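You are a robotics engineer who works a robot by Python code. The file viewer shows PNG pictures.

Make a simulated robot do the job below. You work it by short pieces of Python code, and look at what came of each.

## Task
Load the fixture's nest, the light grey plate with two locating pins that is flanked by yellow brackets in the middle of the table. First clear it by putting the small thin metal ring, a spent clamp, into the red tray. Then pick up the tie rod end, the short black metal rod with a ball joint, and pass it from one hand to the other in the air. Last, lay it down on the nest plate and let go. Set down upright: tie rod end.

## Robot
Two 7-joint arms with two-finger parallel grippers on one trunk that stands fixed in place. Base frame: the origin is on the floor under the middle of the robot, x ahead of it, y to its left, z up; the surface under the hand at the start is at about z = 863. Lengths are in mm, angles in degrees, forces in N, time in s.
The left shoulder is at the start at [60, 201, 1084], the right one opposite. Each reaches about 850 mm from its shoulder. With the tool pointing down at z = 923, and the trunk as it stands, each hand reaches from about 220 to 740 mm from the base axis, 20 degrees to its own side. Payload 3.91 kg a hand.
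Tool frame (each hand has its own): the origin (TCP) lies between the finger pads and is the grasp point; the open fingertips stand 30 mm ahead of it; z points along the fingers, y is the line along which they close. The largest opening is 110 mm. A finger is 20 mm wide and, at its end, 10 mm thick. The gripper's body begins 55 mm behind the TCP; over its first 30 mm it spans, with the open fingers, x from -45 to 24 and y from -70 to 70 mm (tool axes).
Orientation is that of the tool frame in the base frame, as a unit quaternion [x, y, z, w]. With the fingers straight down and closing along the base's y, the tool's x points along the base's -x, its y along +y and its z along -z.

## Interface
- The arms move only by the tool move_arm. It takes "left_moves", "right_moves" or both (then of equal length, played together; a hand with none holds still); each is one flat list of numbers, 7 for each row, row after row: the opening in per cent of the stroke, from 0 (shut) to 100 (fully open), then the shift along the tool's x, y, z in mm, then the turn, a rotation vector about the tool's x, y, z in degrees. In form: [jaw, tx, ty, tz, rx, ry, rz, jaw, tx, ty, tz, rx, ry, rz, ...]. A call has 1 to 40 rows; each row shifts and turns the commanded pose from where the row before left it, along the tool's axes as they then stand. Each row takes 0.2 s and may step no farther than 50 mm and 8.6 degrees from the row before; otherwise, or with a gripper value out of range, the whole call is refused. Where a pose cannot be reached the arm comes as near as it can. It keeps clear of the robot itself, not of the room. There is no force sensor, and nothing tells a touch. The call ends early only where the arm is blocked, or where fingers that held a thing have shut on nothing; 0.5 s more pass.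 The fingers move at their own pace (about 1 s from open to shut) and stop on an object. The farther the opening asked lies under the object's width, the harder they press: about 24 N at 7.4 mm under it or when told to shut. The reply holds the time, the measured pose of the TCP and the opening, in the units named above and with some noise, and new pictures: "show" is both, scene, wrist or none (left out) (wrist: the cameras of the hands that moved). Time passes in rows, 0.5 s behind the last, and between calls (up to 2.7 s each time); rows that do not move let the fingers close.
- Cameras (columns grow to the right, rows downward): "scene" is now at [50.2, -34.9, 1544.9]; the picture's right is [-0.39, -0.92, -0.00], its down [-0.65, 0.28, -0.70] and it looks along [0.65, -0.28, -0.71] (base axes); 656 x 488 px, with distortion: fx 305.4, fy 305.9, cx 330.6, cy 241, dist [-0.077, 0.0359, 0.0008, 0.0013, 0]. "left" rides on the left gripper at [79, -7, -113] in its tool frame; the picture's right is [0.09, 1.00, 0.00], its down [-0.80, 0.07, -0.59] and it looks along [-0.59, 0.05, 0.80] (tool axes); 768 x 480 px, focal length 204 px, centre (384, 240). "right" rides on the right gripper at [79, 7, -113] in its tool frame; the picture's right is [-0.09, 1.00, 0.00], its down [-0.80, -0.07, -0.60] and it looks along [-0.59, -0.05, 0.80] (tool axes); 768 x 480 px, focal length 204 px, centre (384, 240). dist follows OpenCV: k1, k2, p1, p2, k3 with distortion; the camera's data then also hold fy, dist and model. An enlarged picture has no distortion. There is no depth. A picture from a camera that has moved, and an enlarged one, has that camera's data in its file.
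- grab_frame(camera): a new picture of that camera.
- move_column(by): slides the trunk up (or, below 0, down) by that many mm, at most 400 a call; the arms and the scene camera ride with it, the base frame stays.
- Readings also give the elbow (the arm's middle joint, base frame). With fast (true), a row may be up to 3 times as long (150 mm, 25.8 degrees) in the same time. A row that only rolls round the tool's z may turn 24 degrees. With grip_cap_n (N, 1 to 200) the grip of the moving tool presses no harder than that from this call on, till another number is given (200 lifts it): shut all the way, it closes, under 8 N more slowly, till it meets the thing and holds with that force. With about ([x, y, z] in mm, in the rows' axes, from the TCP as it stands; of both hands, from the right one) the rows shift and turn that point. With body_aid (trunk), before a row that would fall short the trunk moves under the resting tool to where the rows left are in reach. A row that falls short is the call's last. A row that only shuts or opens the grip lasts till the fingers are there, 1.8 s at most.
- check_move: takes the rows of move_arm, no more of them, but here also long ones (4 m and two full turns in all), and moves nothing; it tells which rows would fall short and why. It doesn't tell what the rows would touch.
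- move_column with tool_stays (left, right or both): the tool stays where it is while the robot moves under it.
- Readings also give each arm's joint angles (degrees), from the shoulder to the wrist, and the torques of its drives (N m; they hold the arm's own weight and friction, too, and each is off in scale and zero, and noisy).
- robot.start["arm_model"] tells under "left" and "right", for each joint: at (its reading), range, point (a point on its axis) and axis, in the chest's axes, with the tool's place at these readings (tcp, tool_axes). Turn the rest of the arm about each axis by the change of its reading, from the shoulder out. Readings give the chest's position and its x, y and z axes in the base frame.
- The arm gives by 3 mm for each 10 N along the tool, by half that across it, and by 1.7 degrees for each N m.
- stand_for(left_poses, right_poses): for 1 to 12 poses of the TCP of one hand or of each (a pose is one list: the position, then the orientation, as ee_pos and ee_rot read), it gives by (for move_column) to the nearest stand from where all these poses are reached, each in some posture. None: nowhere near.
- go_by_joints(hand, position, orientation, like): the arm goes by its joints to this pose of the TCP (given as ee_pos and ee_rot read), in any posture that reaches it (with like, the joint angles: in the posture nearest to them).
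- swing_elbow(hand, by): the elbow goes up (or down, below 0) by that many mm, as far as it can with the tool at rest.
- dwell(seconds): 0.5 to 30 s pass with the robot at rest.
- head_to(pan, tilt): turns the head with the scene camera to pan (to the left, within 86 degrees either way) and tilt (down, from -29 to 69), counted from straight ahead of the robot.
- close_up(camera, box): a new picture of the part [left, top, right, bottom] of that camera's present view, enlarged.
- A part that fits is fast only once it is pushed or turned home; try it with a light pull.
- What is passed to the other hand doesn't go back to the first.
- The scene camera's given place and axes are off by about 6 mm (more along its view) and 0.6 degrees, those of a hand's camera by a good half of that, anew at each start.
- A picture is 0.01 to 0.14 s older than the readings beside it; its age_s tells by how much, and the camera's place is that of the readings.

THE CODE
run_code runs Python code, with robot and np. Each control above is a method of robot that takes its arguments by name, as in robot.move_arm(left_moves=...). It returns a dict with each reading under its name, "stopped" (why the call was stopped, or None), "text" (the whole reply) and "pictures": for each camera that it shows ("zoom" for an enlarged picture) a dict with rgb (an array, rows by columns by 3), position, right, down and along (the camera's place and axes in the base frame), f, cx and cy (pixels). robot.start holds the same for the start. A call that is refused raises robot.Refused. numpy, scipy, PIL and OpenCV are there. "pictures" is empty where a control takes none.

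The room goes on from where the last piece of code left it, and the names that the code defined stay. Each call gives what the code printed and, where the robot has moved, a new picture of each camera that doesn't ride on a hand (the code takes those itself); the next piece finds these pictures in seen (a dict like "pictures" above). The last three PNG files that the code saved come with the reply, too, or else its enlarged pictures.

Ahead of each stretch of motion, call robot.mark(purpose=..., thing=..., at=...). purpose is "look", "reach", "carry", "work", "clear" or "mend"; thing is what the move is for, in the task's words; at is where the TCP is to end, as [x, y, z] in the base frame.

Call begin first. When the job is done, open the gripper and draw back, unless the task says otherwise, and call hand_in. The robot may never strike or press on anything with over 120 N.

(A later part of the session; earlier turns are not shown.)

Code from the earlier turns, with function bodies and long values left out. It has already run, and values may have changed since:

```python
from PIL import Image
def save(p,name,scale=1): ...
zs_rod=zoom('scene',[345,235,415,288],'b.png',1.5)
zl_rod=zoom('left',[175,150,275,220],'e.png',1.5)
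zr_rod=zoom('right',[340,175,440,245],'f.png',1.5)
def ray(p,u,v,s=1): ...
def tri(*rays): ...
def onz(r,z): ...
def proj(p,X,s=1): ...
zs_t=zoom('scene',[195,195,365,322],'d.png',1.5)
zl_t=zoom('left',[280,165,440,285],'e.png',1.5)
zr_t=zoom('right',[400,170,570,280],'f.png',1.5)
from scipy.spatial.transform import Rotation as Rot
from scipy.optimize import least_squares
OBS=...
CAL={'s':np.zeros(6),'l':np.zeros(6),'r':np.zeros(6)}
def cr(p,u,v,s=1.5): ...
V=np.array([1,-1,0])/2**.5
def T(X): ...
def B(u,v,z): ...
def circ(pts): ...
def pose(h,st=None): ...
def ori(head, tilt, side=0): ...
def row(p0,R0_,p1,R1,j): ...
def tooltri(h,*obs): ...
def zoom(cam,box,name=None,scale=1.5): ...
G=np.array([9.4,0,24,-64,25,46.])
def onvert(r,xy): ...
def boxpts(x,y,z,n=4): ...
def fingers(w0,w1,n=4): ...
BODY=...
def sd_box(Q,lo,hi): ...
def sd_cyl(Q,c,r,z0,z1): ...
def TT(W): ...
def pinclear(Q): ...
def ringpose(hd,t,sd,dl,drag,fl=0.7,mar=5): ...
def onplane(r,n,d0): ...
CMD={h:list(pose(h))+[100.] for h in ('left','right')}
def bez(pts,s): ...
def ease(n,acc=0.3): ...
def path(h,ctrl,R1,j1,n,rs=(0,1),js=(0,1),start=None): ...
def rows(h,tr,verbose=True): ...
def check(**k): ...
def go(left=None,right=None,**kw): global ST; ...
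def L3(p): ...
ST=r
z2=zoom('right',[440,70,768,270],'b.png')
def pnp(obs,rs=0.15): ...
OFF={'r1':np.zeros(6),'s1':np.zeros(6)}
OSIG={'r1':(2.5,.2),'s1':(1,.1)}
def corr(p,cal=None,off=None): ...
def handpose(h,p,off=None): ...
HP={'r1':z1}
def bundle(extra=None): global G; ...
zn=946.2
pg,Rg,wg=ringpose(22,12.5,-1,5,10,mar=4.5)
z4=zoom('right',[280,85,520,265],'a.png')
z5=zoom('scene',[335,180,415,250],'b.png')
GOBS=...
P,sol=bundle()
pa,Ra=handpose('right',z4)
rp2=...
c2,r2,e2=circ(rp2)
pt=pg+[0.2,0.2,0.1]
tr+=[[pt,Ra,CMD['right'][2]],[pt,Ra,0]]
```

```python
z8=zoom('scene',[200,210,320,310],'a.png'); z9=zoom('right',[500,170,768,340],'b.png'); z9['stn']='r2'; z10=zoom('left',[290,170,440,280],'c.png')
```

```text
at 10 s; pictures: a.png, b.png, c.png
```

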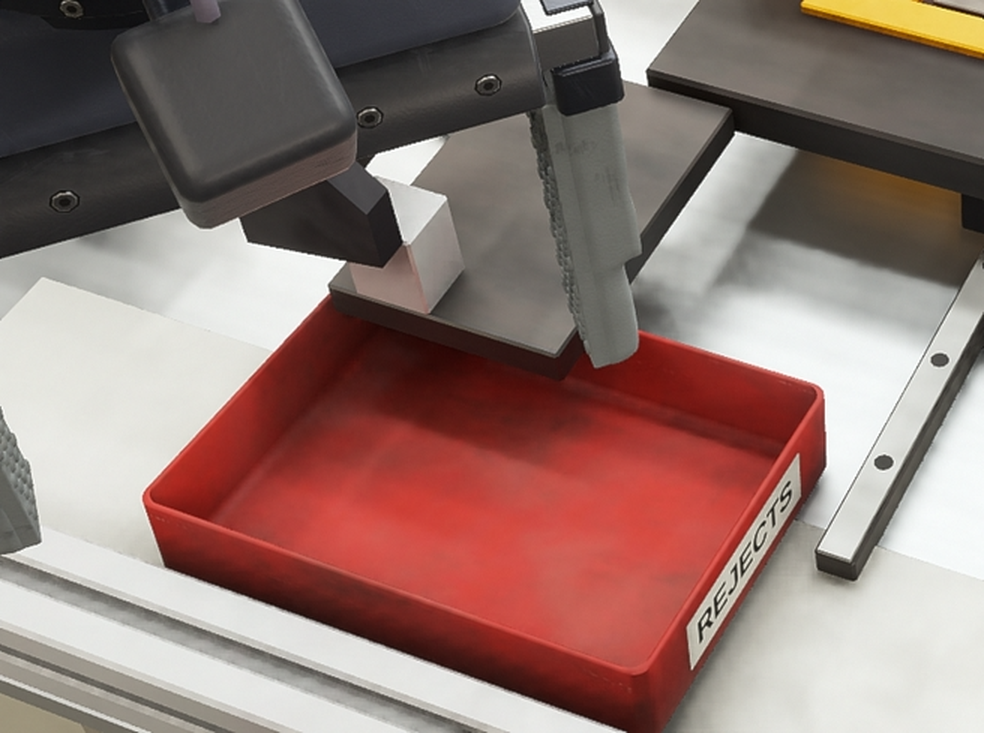

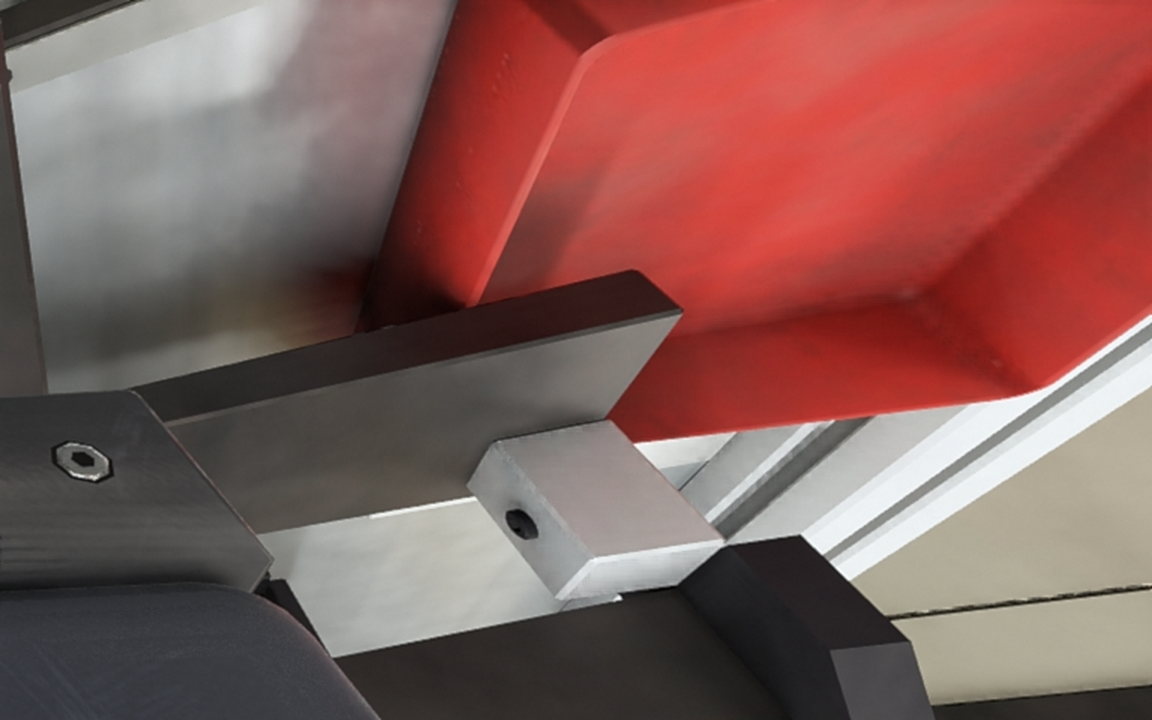

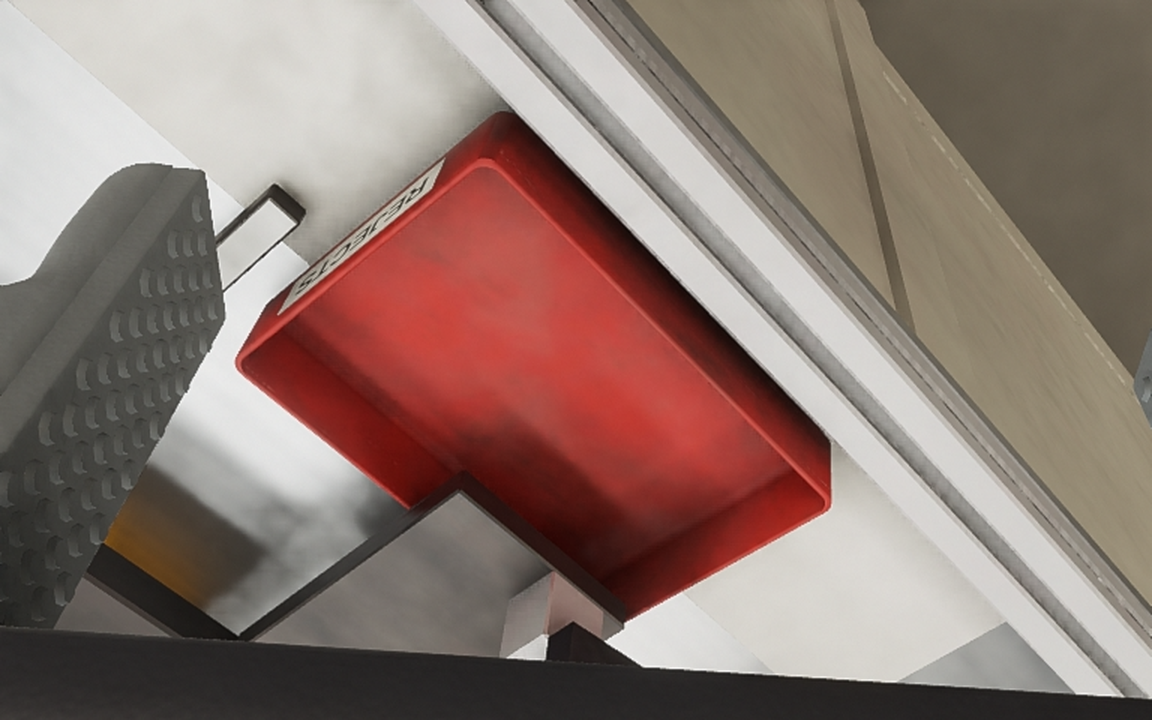

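```python
lev,e=tri(cr(z8,384,267),cr(z9,801,535),cr(z10,573,622)); print('lever',T(lev),e)
lev2,e=tri(cr(z8,369,213),cr(z9,911,643)); print('lever2',T(lev2),e)
x,e=tri(cr(z8,826,474),cr(z2,400,265)); print('tray bottom BR',T(x),e)
x,e=tri(cr(zr_t,700,197),cr(z2,977,60)); print('tray bottom FR',T(x),e)
ENV={'clamp':([-129,-277,860],[6,-100,921]),'clampwall':([-135,-270,921],[3,-210,1030]),'clampbody':([-122,-215,921],[-45,-115,1045]),
 'cable':([-50,-160,921],[14,-105,975]),'beam':([-430,-103,890],[430,125,932]),'plate':([-168,-66,930],[195,106,zn]),
 'shelf':([374,-256,905],[475,-100,921]),'lever':([T(lev2)[0]-5,-275,921],[520,-100,1030]),'rail':([234,-275,860],[255,-100,877]),
 'trayR':([272,-376,860],[277,-218,919]),'trayF':([272,-378,860],[487,-371,919]),'trayB':([272,-226,860],[487,-218,903]),
 'front':([-900,-440,800],[900,-375,880]),'table':([-900,-440,800],[900,400,860.5]),'backunit':([-130,125,860],[10,260,1010]),'sensorcable':([95,-85,930],[105,-48,962]),
 'rblock':([-130,-56,zn],[-92,-22,zn+33])}
def envclear(W,skip=()):
    Q=TT(W); d={k:sd_box(Q,*v).min() for k,v in ENV.items() if k not in skip}
    d['pinL']=pinclear(Q); d['pinR']=pinclear(Q*[-1,1,1])
    e1=np.array([0,87,85.])/121.6; e2=np.cross([1,0,0],e1); q=Q-[-85,-145,1026]
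    d['clamparm']=sd_box(np.c_[q[:,0],q@e1,q@e2],[-18,-15,-25],[18,130,12]).min()
    k=min(d,key=d.get); return k,round(float(d[k]),1)
def handpts(p,R,w): return p+R.apply(np.r_[fingers(w,w),BODY])
p0,R0c,_=CMD['right']
Rt=ori(15,12.5,0); ptray=B(335,-297,878)-Rt.apply([0,0,30])
tr=path('right',[p0+[0,5,110],p0+[-30,110,90],ptray+[0,-10,190],ptray],Rt,0,15,rs=(.25,.8))
for p,R,j in tr: print(T(p),envclear(np.r_[handpts(p,R,27),p+R.apply([[20,0,33]])]),np.linalg.norm(p-R.apply([0,0,205])-[60,-202,1139]).round())
ck=check(right=tr); print(ck)
```

```text
lever [ 436.8 -270.8  963.5] [1.4 0.1 1.4]
lever2 [ 435.2 -269.9  994. ] [0.2 0.2]
tray bottom BR [ 273.6 -226.6  858. ] [2.3 2.3]
tray bottom FR [ 274.  -377.1  875.5] [0.4 0.4]
[156.7 -12.7 986. ] ('plate', 3.2) 635.0
[ 158.8  -15.8 1005.5] ('pinL', 10.8) 635.0
[ 166.2  -28.3 1032. ] ('pinL', 24.3) 630.0
[ 181.7  -54.8 1052.8] ('pinL', 54.0) 616.0
[ 201.   -87.9 1063. ] ('pinL', 80.3) 597.0
[ 221.1 -122.1 1065.9] ('plate', 96.4) 579.0
[ 241.3 -156.3 1063.6] ('beam', 105.8) 562.0
[ 261.3 -189.8 1056.3] ('trayR', 105.6) 546.0
[ 280.6 -222.1 1043.4] ('trayR', 87.9) 532.0
[ 298.4 -251.5 1023.5] ('trayR', 68.8) 521.0
[ 313.2 -275.5  995.7] ('trayR', 47.5) 512.0
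[ 322.9 -290.9  963.2] ('trayR', 33.8) 508.0
[ 327.5 -297.8  933.9] ('trayR', 30.0) 507.0
[ 329.1 -299.9  914.2] ('table', 17.1) 507.0
[ 329.4 -300.2  907.3] ('table', 10.2) 508.0
right 15 rows; max step 39.8 1.0
every row is in reach
at 10 s; pictures: scene
```

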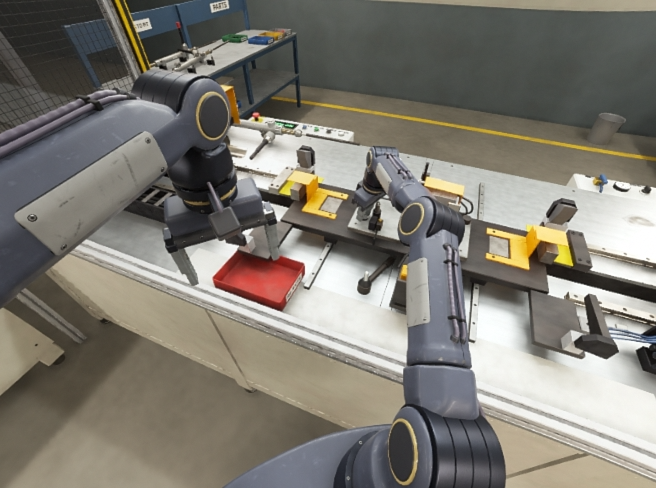

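```python
ptray=B(335,-295,879.5)-Rt.apply([0,0,30])
tr=path('right',[p0+[0,5,110],p0+[-30,110,90],ptray+[0,-10,190],ptray],Rt,0,15,rs=(.25,.8))
robot.mark(purpose='carry',thing='small thin metal ring (spent clamp) into the red tray',at=L3(ptray))
r=go(right=tr)
z11=zoom('right',[280,85,520,265],'a.png'); z12=zoom('scene',[200,210,320,310],'b.png')
R2=robot.grab_frame(camera='right')['pictures']['right']; R2['cam']='r'; save(R2,'c.png',1.5)
```

```text
right 15 rows; max step 39.6 1.0
t: 13.8
left_ee_pos: [377.2, -29.1, 1273.9]
left_ee_rot: [-0.001, 1.0, -0.001, -0.001]
left_gripper_width: 109.9
left_joint angles: [-48.1, 26.7, -2.1, 74.4, -12.8, 93.6, 47.0]
left_joint torques: [-4.74, -12.48, 0.23, -5.72, 0.0, 0.02, 0.04]
left_elbow: [159.8, 197.9, 1461.2]
right_ee_pos: [606.2, -114.4, 908.3]
right_ee_rot: [-0.133, 0.985, 0.018, 0.105]
right_gripper_width: 26.6
right_joint angles: [-3.9, 59.2, 5.0, 77.2, -36.0, 38.7, 16.2]
right_joint torques: [-4.62, -17.96, 4.16, -5.4, -0.01, -0.26, -0.03]
right_elbow: [350.7, -244.4, 1309.7]
right joints allow a turn about the tool's z of: [130.0, -200.0]
trunk travel left (down, up): [-583.0, 7.0]
chest position: [2.7, -0.2, 1138.2]
chest axes: [[1.0, 0.0, -0.0022], [0.0, 1.0, 0.0004], [0.0022, -0.0004, 1.0]]
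head pan, tilt: [-23.2, 45.2]
stopped None
right err [ 1.   0.2 -0.5] [0.3 0.4 0.4]
at 14 s; pictures: scene, a.png, b.png, c.png
```

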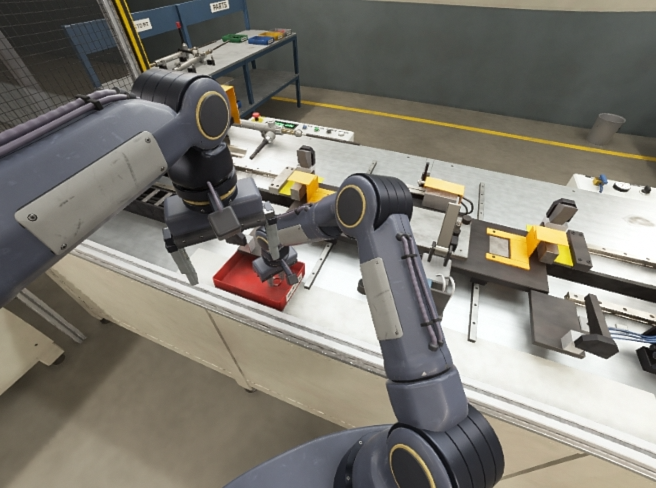

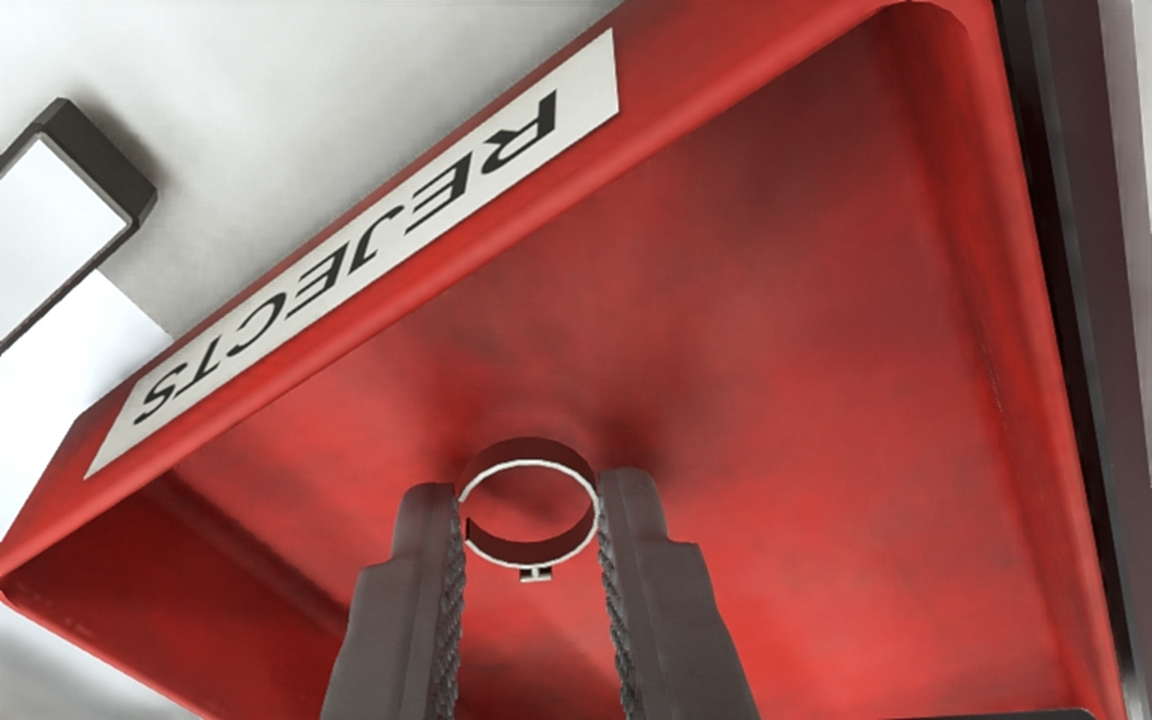

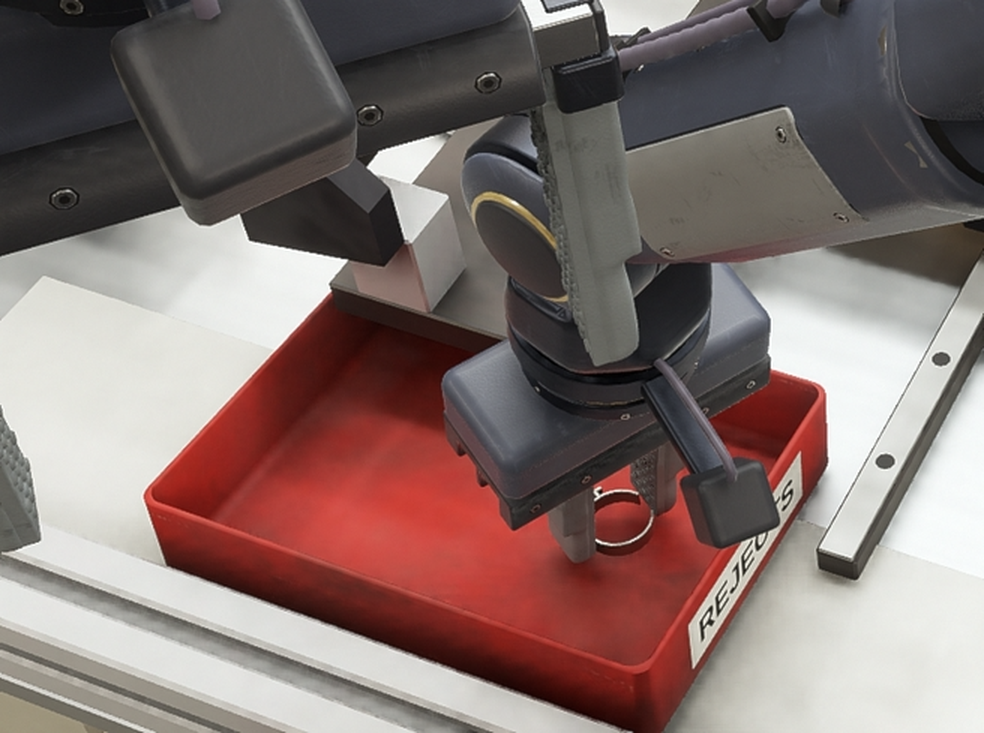

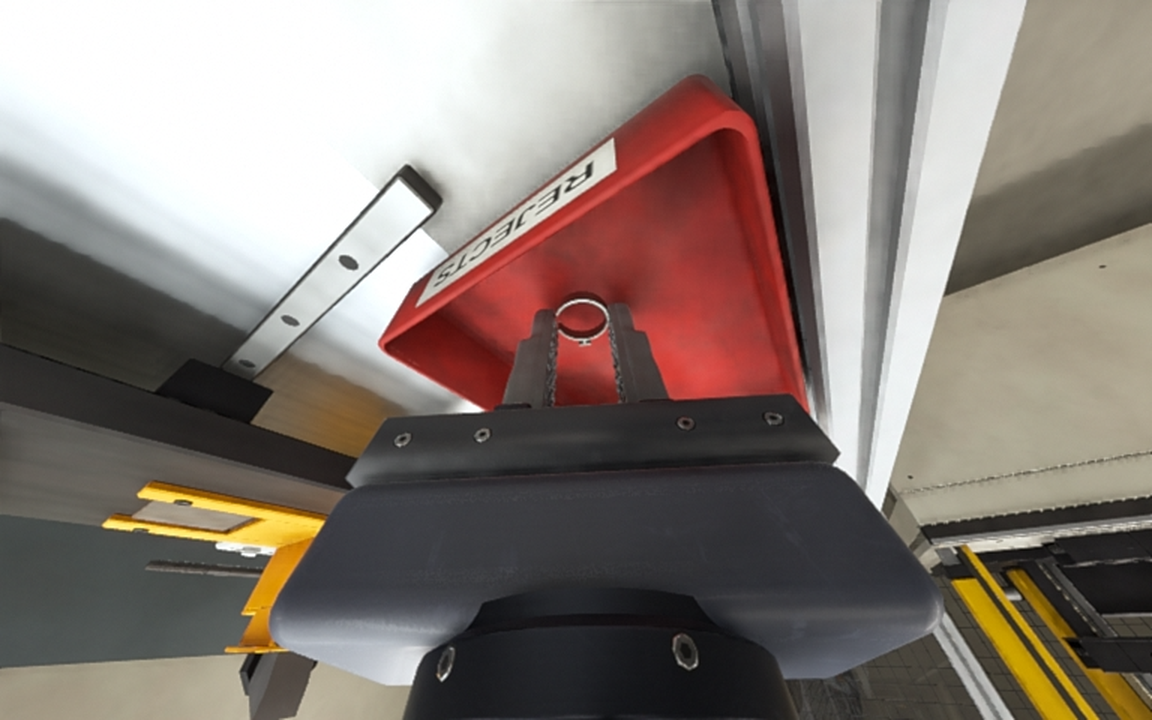

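```python
rim=[(zs_rod,[(200,490),(212,532),(250,560),(300,570),(350,563),(385,538),(398,505),(215,453)]),(zl_rod,[(627,285),(645,260),(690,251),(735,264),(780,300),(810,345),(814,390),(780,424)]),(zr_rod,[(685,300),(700,263),(735,238),(780,234),(820,252),(843,290),(833,335),(700,345)])]
bot=[(zs_rod,[(190,600),(205,632),(245,658),(290,664),(335,656),(370,630)]),(zl_rod,[(750,205),(790,207),(835,230),(875,272),(891,315)]),(zr_rod,[(705,198),(735,181),(775,178),(810,190)])]
sil=[(zs_rod,[(370,393),(450,320),(535,243),(410,481),(510,390),(610,298)]),(zl_rod,[(615,326),(500,374),(400,415),(555,452),(470,486)]),(zr_rod,[(675,286),(540,346),(400,410),(695,355),(560,418),(425,480)])]
def rodres(x):
    o=x[:3]; R=Rot.from_euler('ZYX',x[3:6],degrees=True); rh,hh,hs,rs_,ht=x[6:]; r=[]
    def loc(p,u,v): a,d=cr(p,u,v); return R.inv().apply(a-o),R.inv().apply(d)
    for grp,h in ((rim,hh),(bot,0)):
        for p,pts in grp:
            for q in pts: r.append(np.linalg.norm(onz(loc(p,*q),h)[:2])-rh)
    for p,pts in sil:
        for q in pts:
            a,d=loc(p,*q); n=np.cross(d,[1,0,0]); r.append(abs((a-[0,0,hs])@n)/np.linalg.norm(n)-rs_)
    r+=list(3*(R.inv().apply(P['stud']-o)-[0,0,ht]))
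    return np.array(r)
s=least_squares(rodres,[494,-343,861,-65,1,0,19.3,29,14,9.5,74]); rodx=s.x; print(rodx,np.abs(s.fun).max())
ro=rodx[:3]; rR=Rot.from_euler('ZYX',rodx[3:6],degrees=True)
def loc(p,u,v): a,d=cr(p,u,v); return rR.inv().apply(a-ro),rR.inv().apply(d)
print('hex near',tri(loc(zs_rod,612,240),loc(zl_rod,358,457),loc(zr_rod,393,456)),tri(loc(zs_rod,627,286),loc(zl_rod,370,418),loc(zr_rod,386,417)))
print('hex far',onz(loc(zs_rod,673,122),rodx[8]+10.5),onz(loc(zs_rod,716,147),rodx[8]+10.5))
def hv(hd): return np.array([np.cos(np.radians(hd)),np.sin(np.radians(hd)),0])
hd0=rodx[3]
RLg=ori(hd0,40); pLg=np.array([*ro[:2],892.5])-9.5*hv(hd0)
HH=np.array([519,-250,1035.]); hdH=-90
RLh=ori(hdH,40); pLh=HH+[0,0,892.5-ro[2]]-9.5*hv(hdH)
RRh=ori(hdH+180,8); pRh=HH+45*hv(hdH)+[0,0,4]-RRh.apply([0,0,30])
pRw=pRh+[0,-55,95]
pl0,Rl0=pose('left'); pr0,Rr0,_=CMD['right']
RRp=ori(50,8); pRp=B(15,0,zn+4)-RRp.apply([0,0,30])
Ls=[(pl0,Rl0),(pLg-RLg.apply([0,0,90]),RLg),(pLg,RLg),(pLh,RLh),(pLh,RLh),(pLh-RLh.apply([0,0,110]),RLh),(pLh-RLh.apply([0,0,110]),RLh),(pLh-RLh.apply([0,0,110]),RLh)]
Rs=[(pRw,RRh)]*4+[(pRh,RRh)]*2+[(pRp+[0,0,60],RRp),(pRp,RRp)]
print(check(left=[[p,R,50] for p,R in Ls],right=[[p,R,50] for p,R in Rs]))
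from scipy.spatial import cKDTree
print('hands gap',cKDTree(handpts(pLh,RLh,39)).query(handpts(pRh,RRh,20))[0].min())
print(envclear(handpts(pLg,RLg,65),skip=('table',)),envclear(handpts(pLg,RLg,65)),envclear(handpts(pRp,RRp,45),skip=('plate','beam')))
```

```text
[ 493.4 -342.   860.6  -65.3    4.5   -0.    19.5   28.6   20.3    9.4
   74.8] 1.4694886354562762
hex near (array([104.2,  -5.2,  30.3]), array([0.5, 0.5, 0.8])) (array([104. , -11.1,  20.6]), array([0.4, 0.2, 0.2]))
hex far [143.7   5.3  30.8] [143.5  -5.8  30.8]
left 8 rows; max step 410.8 75.5
right 8 rows; max step 360.3 75.1
every row is in reach
hands gap 18.938894904889107
('front', 15.6) ('table', 2.6) ('clamparm', 10.1)
at 14 s; pictures: scene
```

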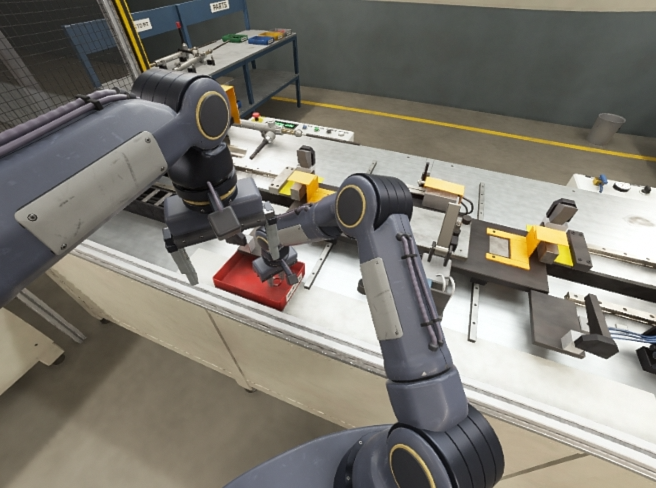

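```python
p0,R0c,_=CMD['right']
tr=[[p0,R0c,42],[p0,R0c,42]]
tr+=path('right',[p0+[-15,-5,130],pRw+[30,110,0],pRw],RRh,42,14,rs=(.12,1),start=tr[-1])
print([envclear(handpts(p,R,46)) for p,R,j in tr])
ck=check(right=tr); print(ck)
if 'every row' in ck:
    robot.mark(purpose='clear',thing='small thin metal ring (spent clamp)',at=L3(pRw))
    r=go(right=tr,grip_cap_n=200)
    z13=zoom('scene',[200,230,320,320],'a.png')
    R3=robot.grab_frame(camera='right')['pictures']['right']; R3['cam']='r'; save(R3,'b.png',1.5)
```

```text
[('table', 16.8), ('table', 16.8), ('trayR', 22.6), ('trayR', 23.6), ('trayR', 25.1), ('trayR', 45.4), ('trayR', 74.6), ('trayR', 103.0), ('trayR', 132.5), ('trayR', 160.0), ('trayR', 184.9), ('clampwall', 172.2), ('clampwall', 152.4), ('clampwall', 136.9), ('clampwall', 126.9), ('clampwall', 123.4)]
right 16 rows; max step 35.5 7.8
every row is in reach
right 16 rows; max step 35.5 7.8
t: 18.4
left_ee_pos: [376.3, -31.5, 1274.4]
left_ee_rot: [-0.001, 1.0, 0.0, -0.001]
left_gripper_width: 109.9
left_joint angles: [-48.0, 26.8, -2.1, 74.5, -12.8, 93.4, 47.0]
left_joint torques: [-4.73, -12.5, 0.26, -5.52, -0.01, 0.0, 0.0]
left_elbow: [163.9, 198.3, 1463.4]
right_ee_pos: [519.9, -352.5, 1165.7]
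right_ee_rot: [-0.704, 0.707, 0.05, 0.048]
right_gripper_width: 45.9
right_joint angles: [29.1, 29.6, 30.3, 67.1, -26.6, 86.8, -90.5]
right_joint torques: [-4.06, -15.93, 4.79, -5.86, 0.15, -0.07, 0.04]
right_elbow: [205.7, -380.1, 1387.5]
right joints allow a turn about the tool's z of: [280.0, -90.0]
trunk travel left (down, up): [-583.0, 7.0]
chest position: [1.8, -1.5, 1140.1]
chest axes: [[1.0, 0.0, -0.0018], [0.0, 1.0, 0.001], [0.0018, -0.001, 1.0]]
head pan, tilt: [-23.2, 45.2]
stopped None
right err [0.9 1.7 2. ] [-0.1  0.2 -0.2]
at 18 s; pictures: scene, a.png, b.png
```

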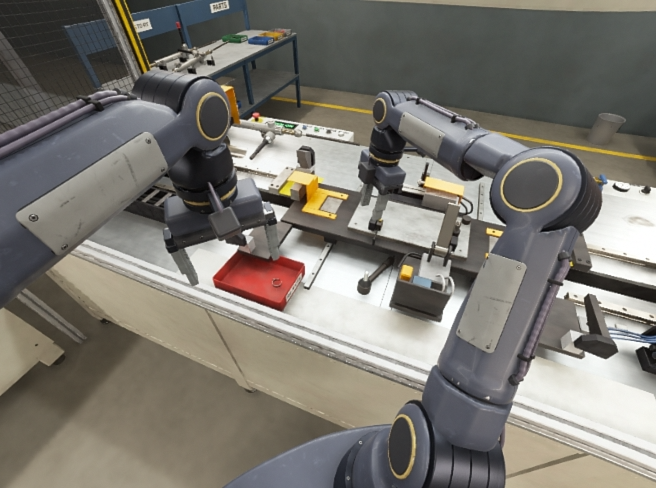

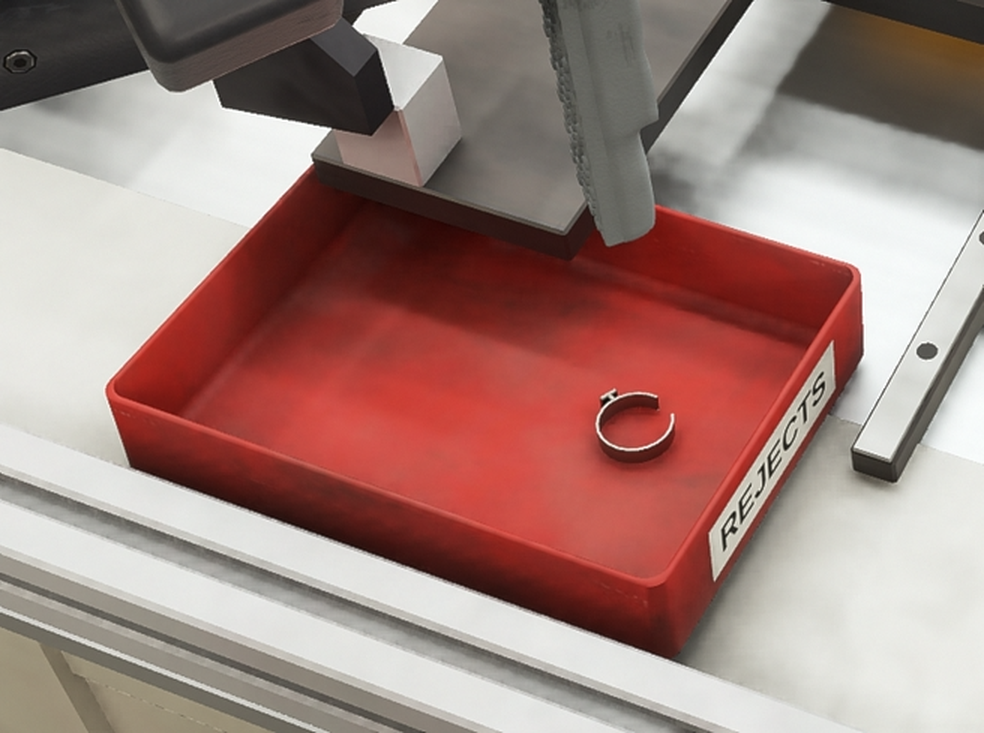

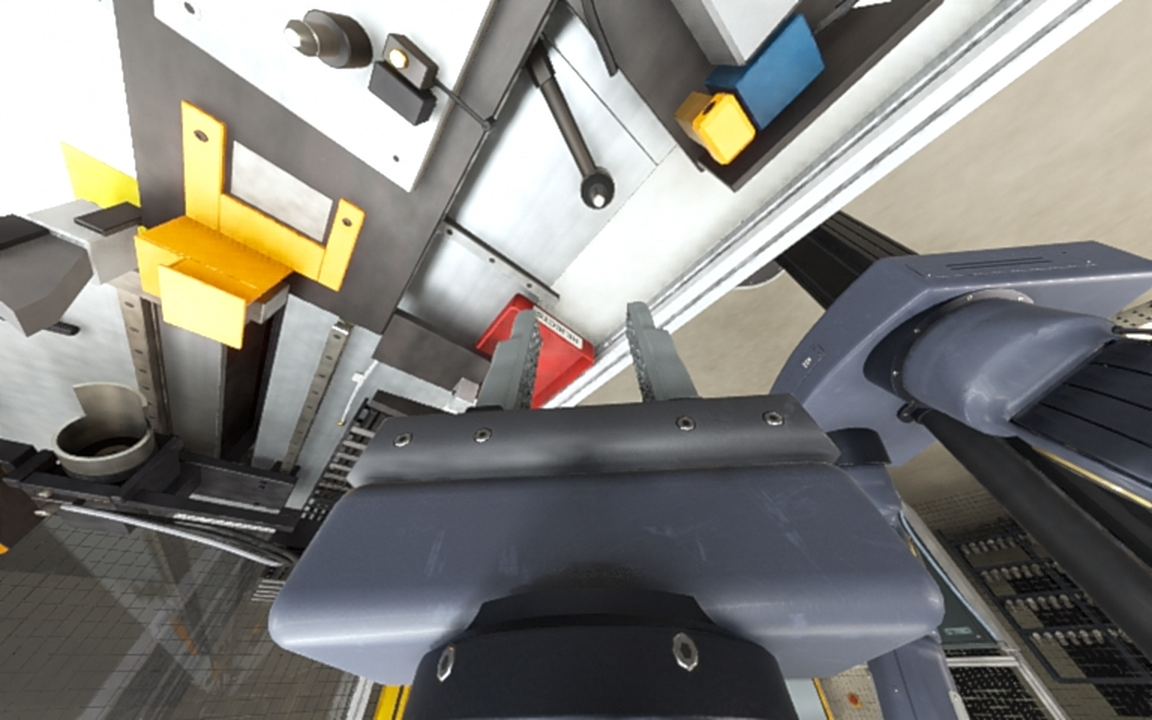

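```python
z14=zoom('right',[260,0,480,165],'a.png'); z15=zoom('scene',[345,235,420,300],'b.png')
im=np.asarray(Image.open('a.png')).astype(float); Image.fromarray((255*(im/255)**0.6).astype(np.uint8)).save('a.png')
im=np.asarray(Image.open('b.png')).astype(float); Image.fromarray((255*(im/255)**0.6).astype(np.uint8)).save('b.png')
print('beam corner top',T(tri(cr(zs_t,489,68),cr(R3,381,334))[0]),tri(cr(zs_t,489,68),cr(R3,381,334))[1])
for n in ('pinL','ledL','stud','seam','screwFL'): print(n,proj(corr(z14),P[n],1.5))
```

```text
beam corner top [416.9 -95.1 928.7] [0.4 0.4]
pinL [-189.9   84.1]
ledL [118.6 150.7]
stud [708.7 572.1]
seam [878.6 466.5]
screwFL [115.8 446.1]
at 18 s; pictures: a.png, b.png
```

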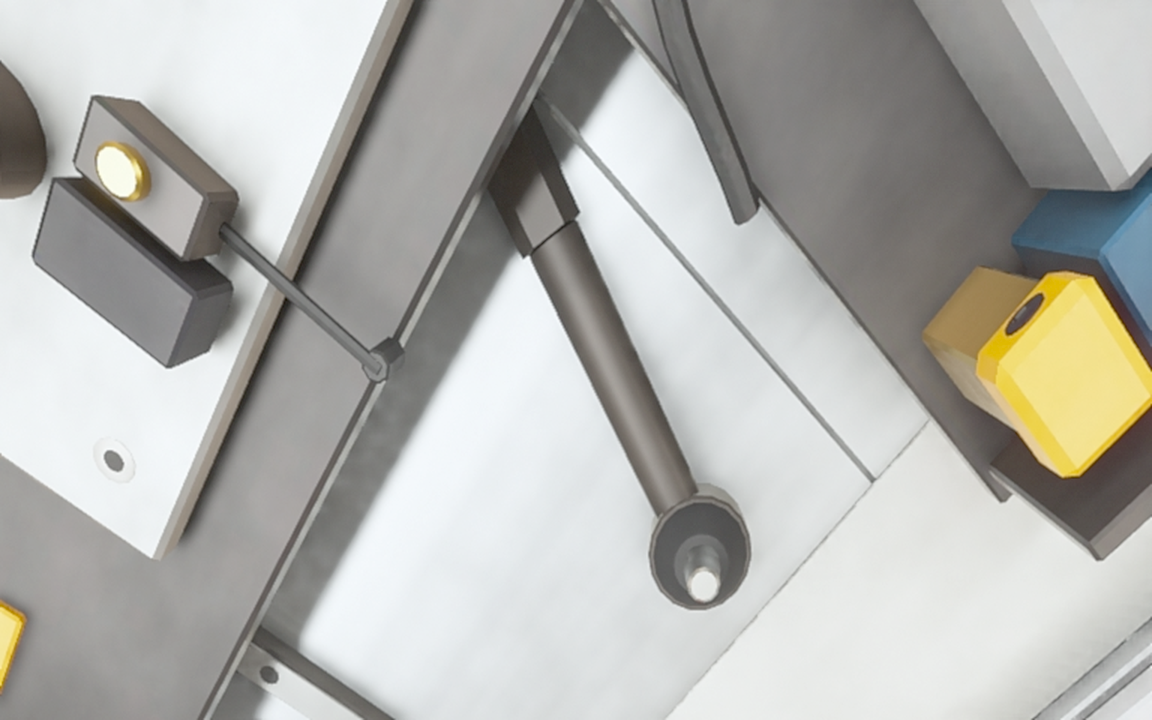

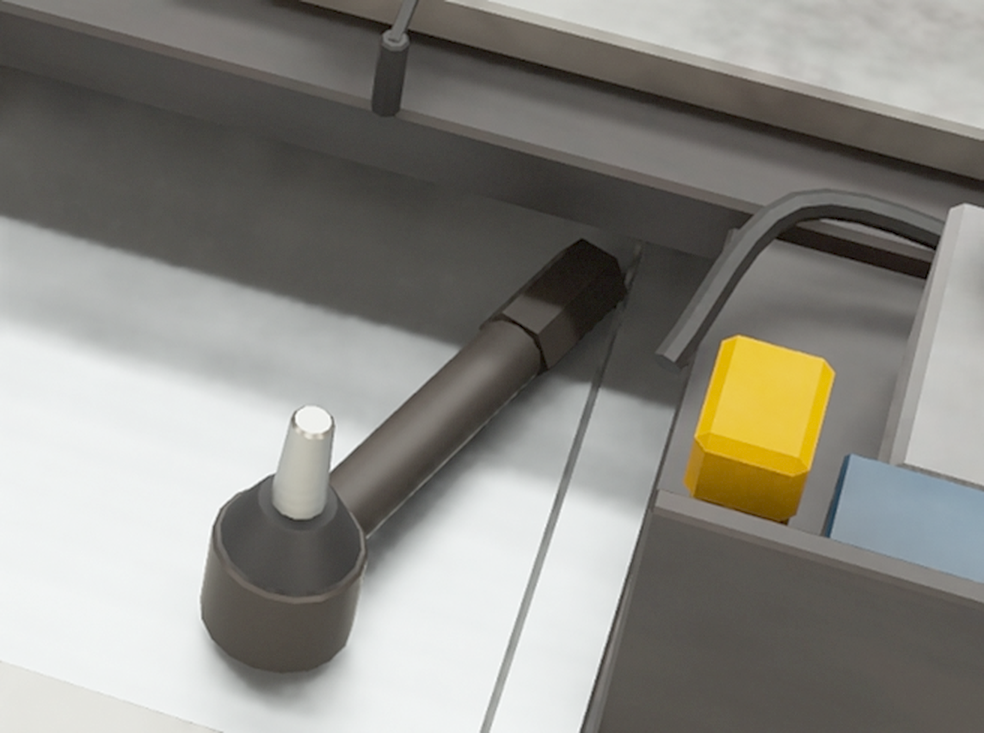

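```python
def tri_u(*rays):
    A=[];b=[]
    for o,d in rays:
        n=np.array([-d[2],d@V]); n/=np.linalg.norm(n); A.append(n); b.append(n@T(o)[1:])
    return np.linalg.lstsq(np.array(A),np.array(b),rcond=None)[0]
print('rail inner',tri_u(cr(R2,784,10),cr(zl_t,527,186),cr(zs_t,497,598)),'outer',tri_u(cr(R2,1022,10),cr(zl_t,522,3)))
print('beam top edge',tri_u(cr(z14,480,180),cr(z15,600,168)),'under',T(onplane(cr(z15,600,232),V,-96.5)))
ENV['beam']=([-420,-97,908],[420,125,930])
def cylpts(c0,c1,r0,r1=None,n=8):
    c0=np.array(c0,float);c1=np.array(c1,float);r1=r0 if r1 is None else r1
    a=(c1-c0)/np.linalg.norm(c1-c0); e1=np.cross(a,[0,1,0]); e2=np.cross(a,e1)
    return np.array([c0+(c1-c0)*s+(r0+(r1-r0)*s)*(e1*np.cos(t)+e2*np.sin(t)) for s in np.linspace(0,1,n) for t in np.arange(12)*np.pi/6])
ROD=np.r_[cylpts([0,0,0],[0,0,28.6],19.5,n=4),cylpts([0,0,42],[0,0,74.8],7,5,4),cylpts([19,0,20.3],[104,0,20.3],9.4),cylpts([104,0,20.3],[144,0,20.3],10.3,n=6)]
CMD['left'][0]=np.array([376.5,-31,1274.]); CMD['left'][1]=pose('left')[1]
pLpre=pLg-RLg.apply([0,0,65])
trL=path('left',[CMD['left'][0]+[10,-50,-110],pLpre-RLg.apply([0,0,130]),pLpre],RLg,60,15,rs=(0,.95),js=(.1,.8))
tree=cKDTree(handpts(*pose('right'),46))
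for p,R,j in trL: print(p,envclear(handpts(p,R,j*1.1)),tree.query(handpts(p,R,j*1.1))[0].min().round())
print(check(left=trL))
```

```text
rail inner [-390.3  904.9] outer [-435.7  901.8]
beam top edge [-97.9 929.6] under [ 38.3 -96.5 904.2]
[ 377.1  -33.7 1268.2] ('clampwall', 338.4) 237.0
[ 379.   -42.2 1251.8] ('clampwall', 321.9) 228.0
[ 382.9  -56.6 1227.5] ('clampwall', 296.8) 217.0
[ 388.6  -75.9 1199.1] ('clampwall', 267.3) 206.0
[ 395.6  -97.9 1170. ] ('clampwall', 236.0) 189.0
[ 403.3 -120.9 1141.9] ('trayF', 203.2) 177.0
[ 411.6 -144.5 1114.5] ('trayF', 173.3) 163.0
[ 420.3 -168.5 1087.5] ('clampwall', 147.5) 153.0
[ 429.4 -192.6 1060.8] ('clampwall', 122.6) 139.0
[ 438.8 -216.8 1034.3] ('clampwall', 102.6) 122.0
[ 448.4 -240.8 1007.6] ('clampwall', 85.1) 113.0
[ 457.6 -262.9  982.2] ('clampwall', 69.7) 112.0
[ 465.2 -280.5  961.2] ('clampwall', 60.5) 115.0
[ 470.2 -291.6  947.2] ('clamp', 53.9) 115.0
[ 471.9 -295.4  942.3] ('clamp', 51.8) 115.0
left 15 rows; max step 37.1 6.8
every row is in reach
at 18 s; pictures: scene
```

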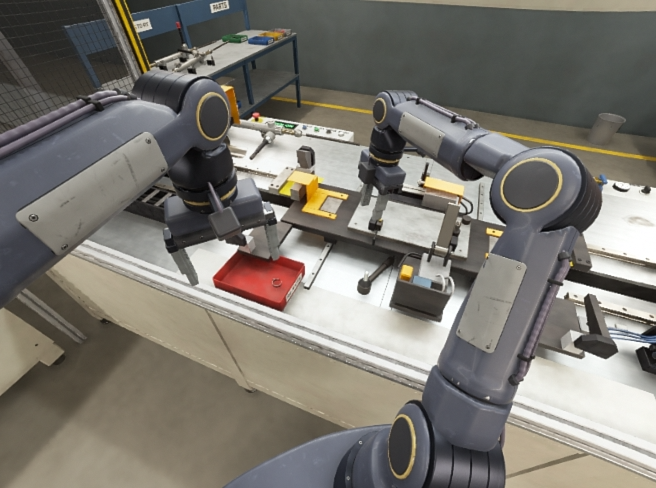

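```python
ENV['front']=([-900,-440,800],[900,-389,906]); ENV['ledge']=([-900,-440,800],[900,-372,877]); ENV['beam']=([-420,-98,904],[420,125,930])
cb=Rot.from_euler('y',-36.5,degrees=True).apply(boxpts((-20,20),(-28,28),(-30,2),5))+[79,0,-113]
BODY=np.r_[boxpts((-25,25),(-60,60),(-115,-55),6),boxpts((-45,-25),(-35,35),(-115,-70),6),boxpts((-42,42),(-42,42),(-245,-115),8),boxpts((40,85),(-14,14),(-152,-125),6),cb]
RLg=ori(hd0,37); pLg=np.array([*ro[:2],893.])-9.5*hv(hd0)
print(envclear(handpts(pLg,RLg,66),skip=('table',)),envclear(handpts(pLg,RLg,66)))
pLpre=pLg-RLg.apply([0,0,55])
trL=path('left',[CMD['left'][0]+[10,-50,-110],pLpre-RLg.apply([0,0,130]),pLpre],RLg,60,15,rs=(0,.95),js=(.1,.8))
print([envclear(handpts(p,R,j*1.1)) for p,R,j in trL][-4:])
ck=check(left=trL); print(ck)
if 'every row' in ck:
    robot.mark(purpose='reach',thing='tie rod end',at=L3(pLg))
    r=go(left=trL)
    L1=robot.grab_frame(camera='left')['pictures']['left']; L1['cam']='l'; save(L1,'a.png',1.5)
    z16=zoom('left',[250,110,510,290],'b.png'); z17=zoom('right',[310,60,520,220],'c.png')
```

```text
('front', 17.8) ('table', 2.5)
[('clampwall', 65.6), ('clamp', 57.5), ('clamp', 50.4), ('table', 46.4)]
left 15 rows; max step 37.9 6.6
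every row is in reach
left 15 rows; max step 37.9 6.6
t: 22.3
left_ee_pos: [476.0, -302.3, 938.2]
left_ee_rot: [0.511, 0.799, -0.17, 0.267]
left_gripper_width: 66.2
left_joint angles: [-38.1, 75.5, 11.1, 70.3, -34.6, 16.5, 2.8]
left_joint torques: [-8.01, -25.6, 1.43, -4.27, -0.01, -0.72, 0.04]
left_elbow: [319.4, 39.8, 1289.1]
right_ee_pos: [519.9, -352.5, 1165.9]
right_ee_rot: [-0.704, 0.707, 0.05, 0.048]
right_gripper_width: 45.9
right_joint angles: [29.1, 29.5, 30.4, 67.2, -26.6, 86.7, -90.4]
right_joint torques: [-3.52, -15.42, 4.83, -6.01, 0.12, -0.03, 0.05]
right_elbow: [205.4, -380.2, 1388.8]
left joints allow a turn about the tool's z of: [190.0, -240.0]
trunk travel left (down, up): [-583.0, 7.0]
chest position: [3.0, -2.3, 1139.6]
chest axes: [[1.0, 0.0, -0.0022], [0.0, 1.0, 0.0016], [0.0022, -0.0016, 1.0]]
head pan, tilt: [-23.2, 45.2]
stopped None
left err [0.4 1.  1.3] [ 0.1 -0.   0.1]
at 22 s; pictures: scene, a.png, b.png, c.png
```

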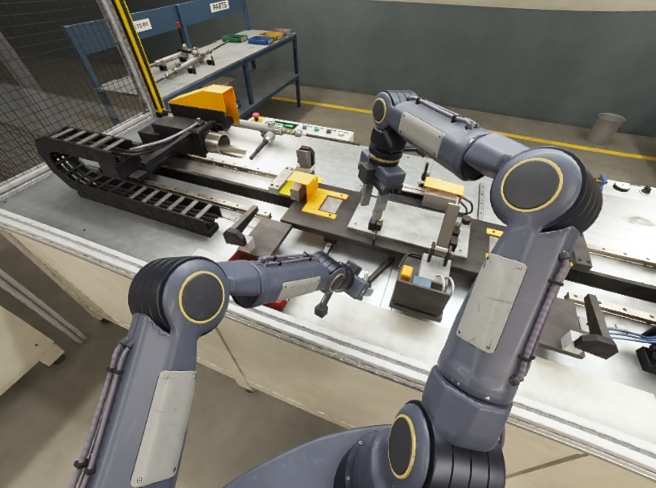

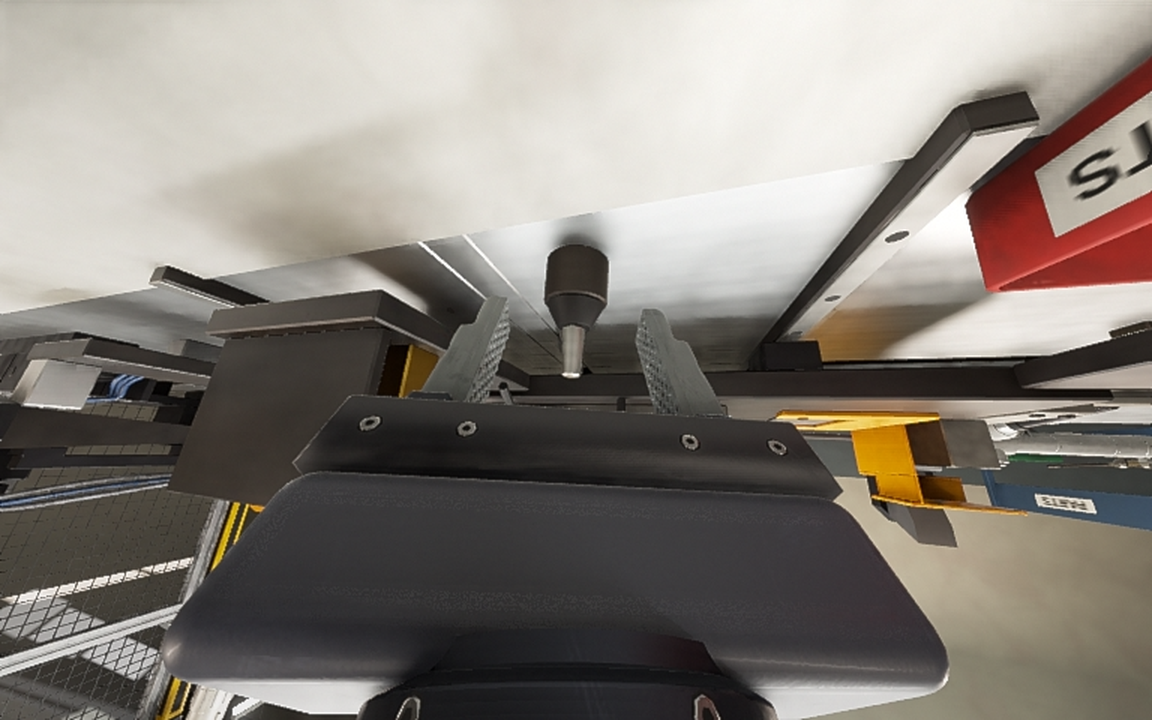

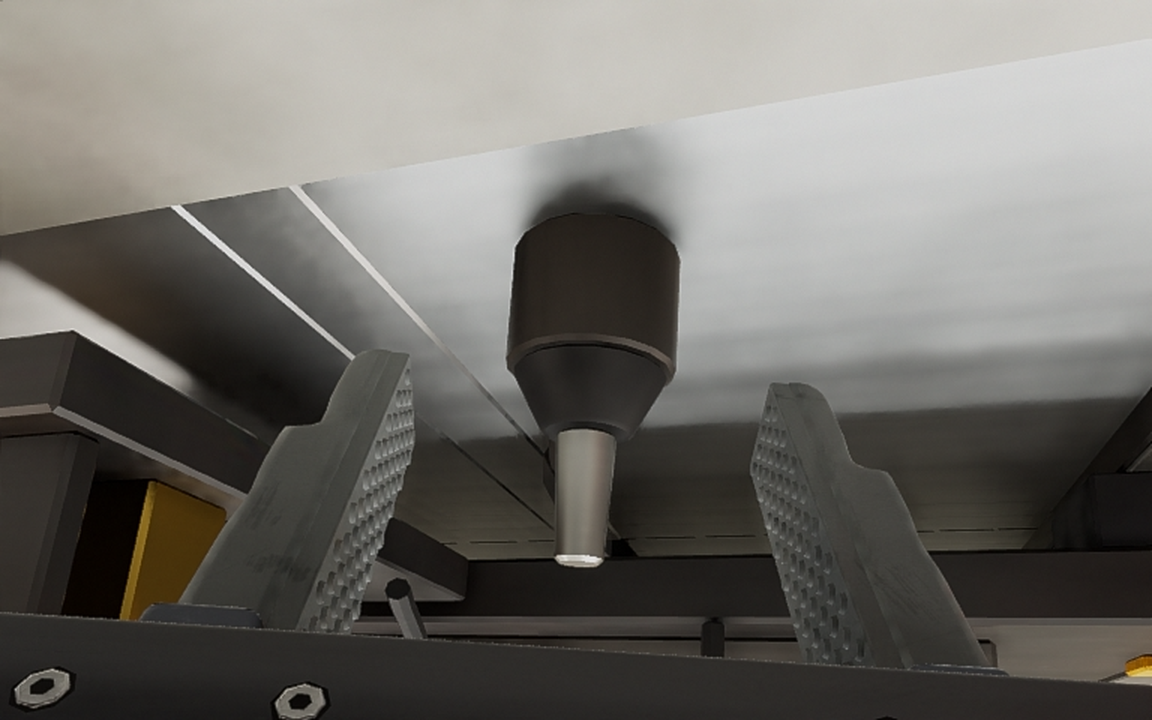

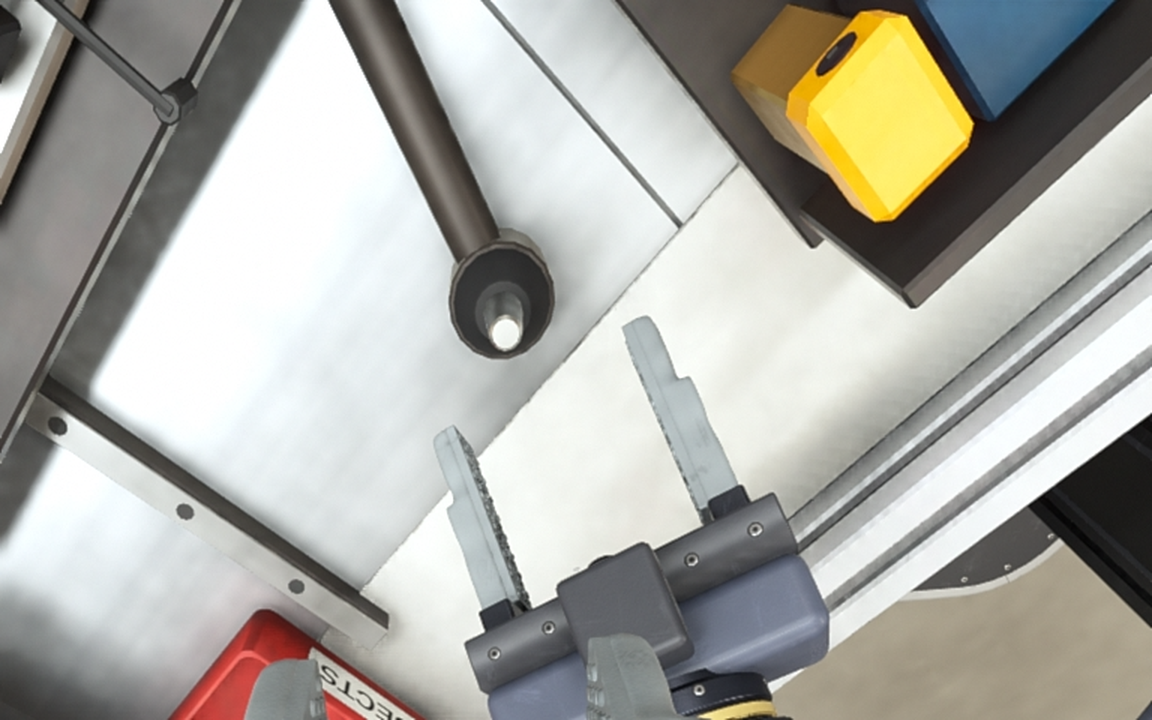

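```python
x=pnp([('stud',z16,580,561),('seam',z16,294,186),('railL3',L1,897,237),('railL2',L1,832,298),('baseTL',z16,52,413)],0.25)
OFF_={'l1':x}; z16['stn']='l1'; pa,Ra=handpose('left',z16,OFF_); print(pa,CMD['left'][0],(Ra*RLg.inv()).as_rotvec(degrees=True))
if np.linalg.norm(pa-CMD['left'][0])<6:
    CMD['left'][0]=pa
    tr=path('left',[pLg],RLg,60,5)+[[pLg,RLg,60],[pLg,RLg,0]]
    r=go(left=tr)
    z18=zoom('left',[250,110,510,290],'a.png'); z19=zoom('right',[290,10,520,200],'b.png'); z20=zoom('scene',[320,235,420,320],'c.png')
```

```text
[-0.99, -0.4, -0.52, 0.02, -0.11, -0.0] [ 0.3  0.6 -1.  -0.1 -0.3 -0.   0.3  0.2  0.7 -0.6  0.  -0.2 -0. ]
[ 473.5 -303.4  936.9] [ 475.6 -303.3  936.9] [ 0.  -0.1  0.2]
left 7 rows; max step 13.9 0.0
t: 24.7
left_ee_pos: [488.8, -331.2, 893.6]
left_ee_rot: [0.513, 0.798, -0.17, 0.266]
left_gripper_width: 39.0
left_joint angles: [-37.6, 85.7, 13.4, 57.7, -34.7, 19.3, -0.9]
left_joint torques: [-5.85, -26.82, 1.06, -4.31, -0.14, -0.72, 0.05]
left_elbow: [330.1, 17.5, 1231.9]
right_ee_pos: [519.8, -352.5, 1165.9]
right_ee_rot: [-0.704, 0.707, 0.05, 0.048]
right_gripper_width: 45.9
right_joint angles: [29.1, 29.5, 30.4, 67.3, -26.6, 86.7, -90.4]
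right_joint torques: [-3.73, -15.24, 4.83, -6.28, 0.1, 0.08, -0.02]
right_elbow: [205.4, -380.2, 1388.8]
left joints allow a turn about the tool's z of: [190.0, -230.0]
trunk travel left (down, up): [-583.0, 7.0]
chest position: [3.0, -2.5, 1139.6]
chest axes: [[1.0, -0.0001, -0.0022], [0.0001, 1.0, 0.0017], [0.0022, -0.0017, 1.0]]
head pan, tilt: [-23.2, 45.2]
stopped None
left err [-0.6  2.1  0.6] [ 0.2 -0.  -0.2]
at 25 s; pictures: scene, a.png, b.png, c.png
```

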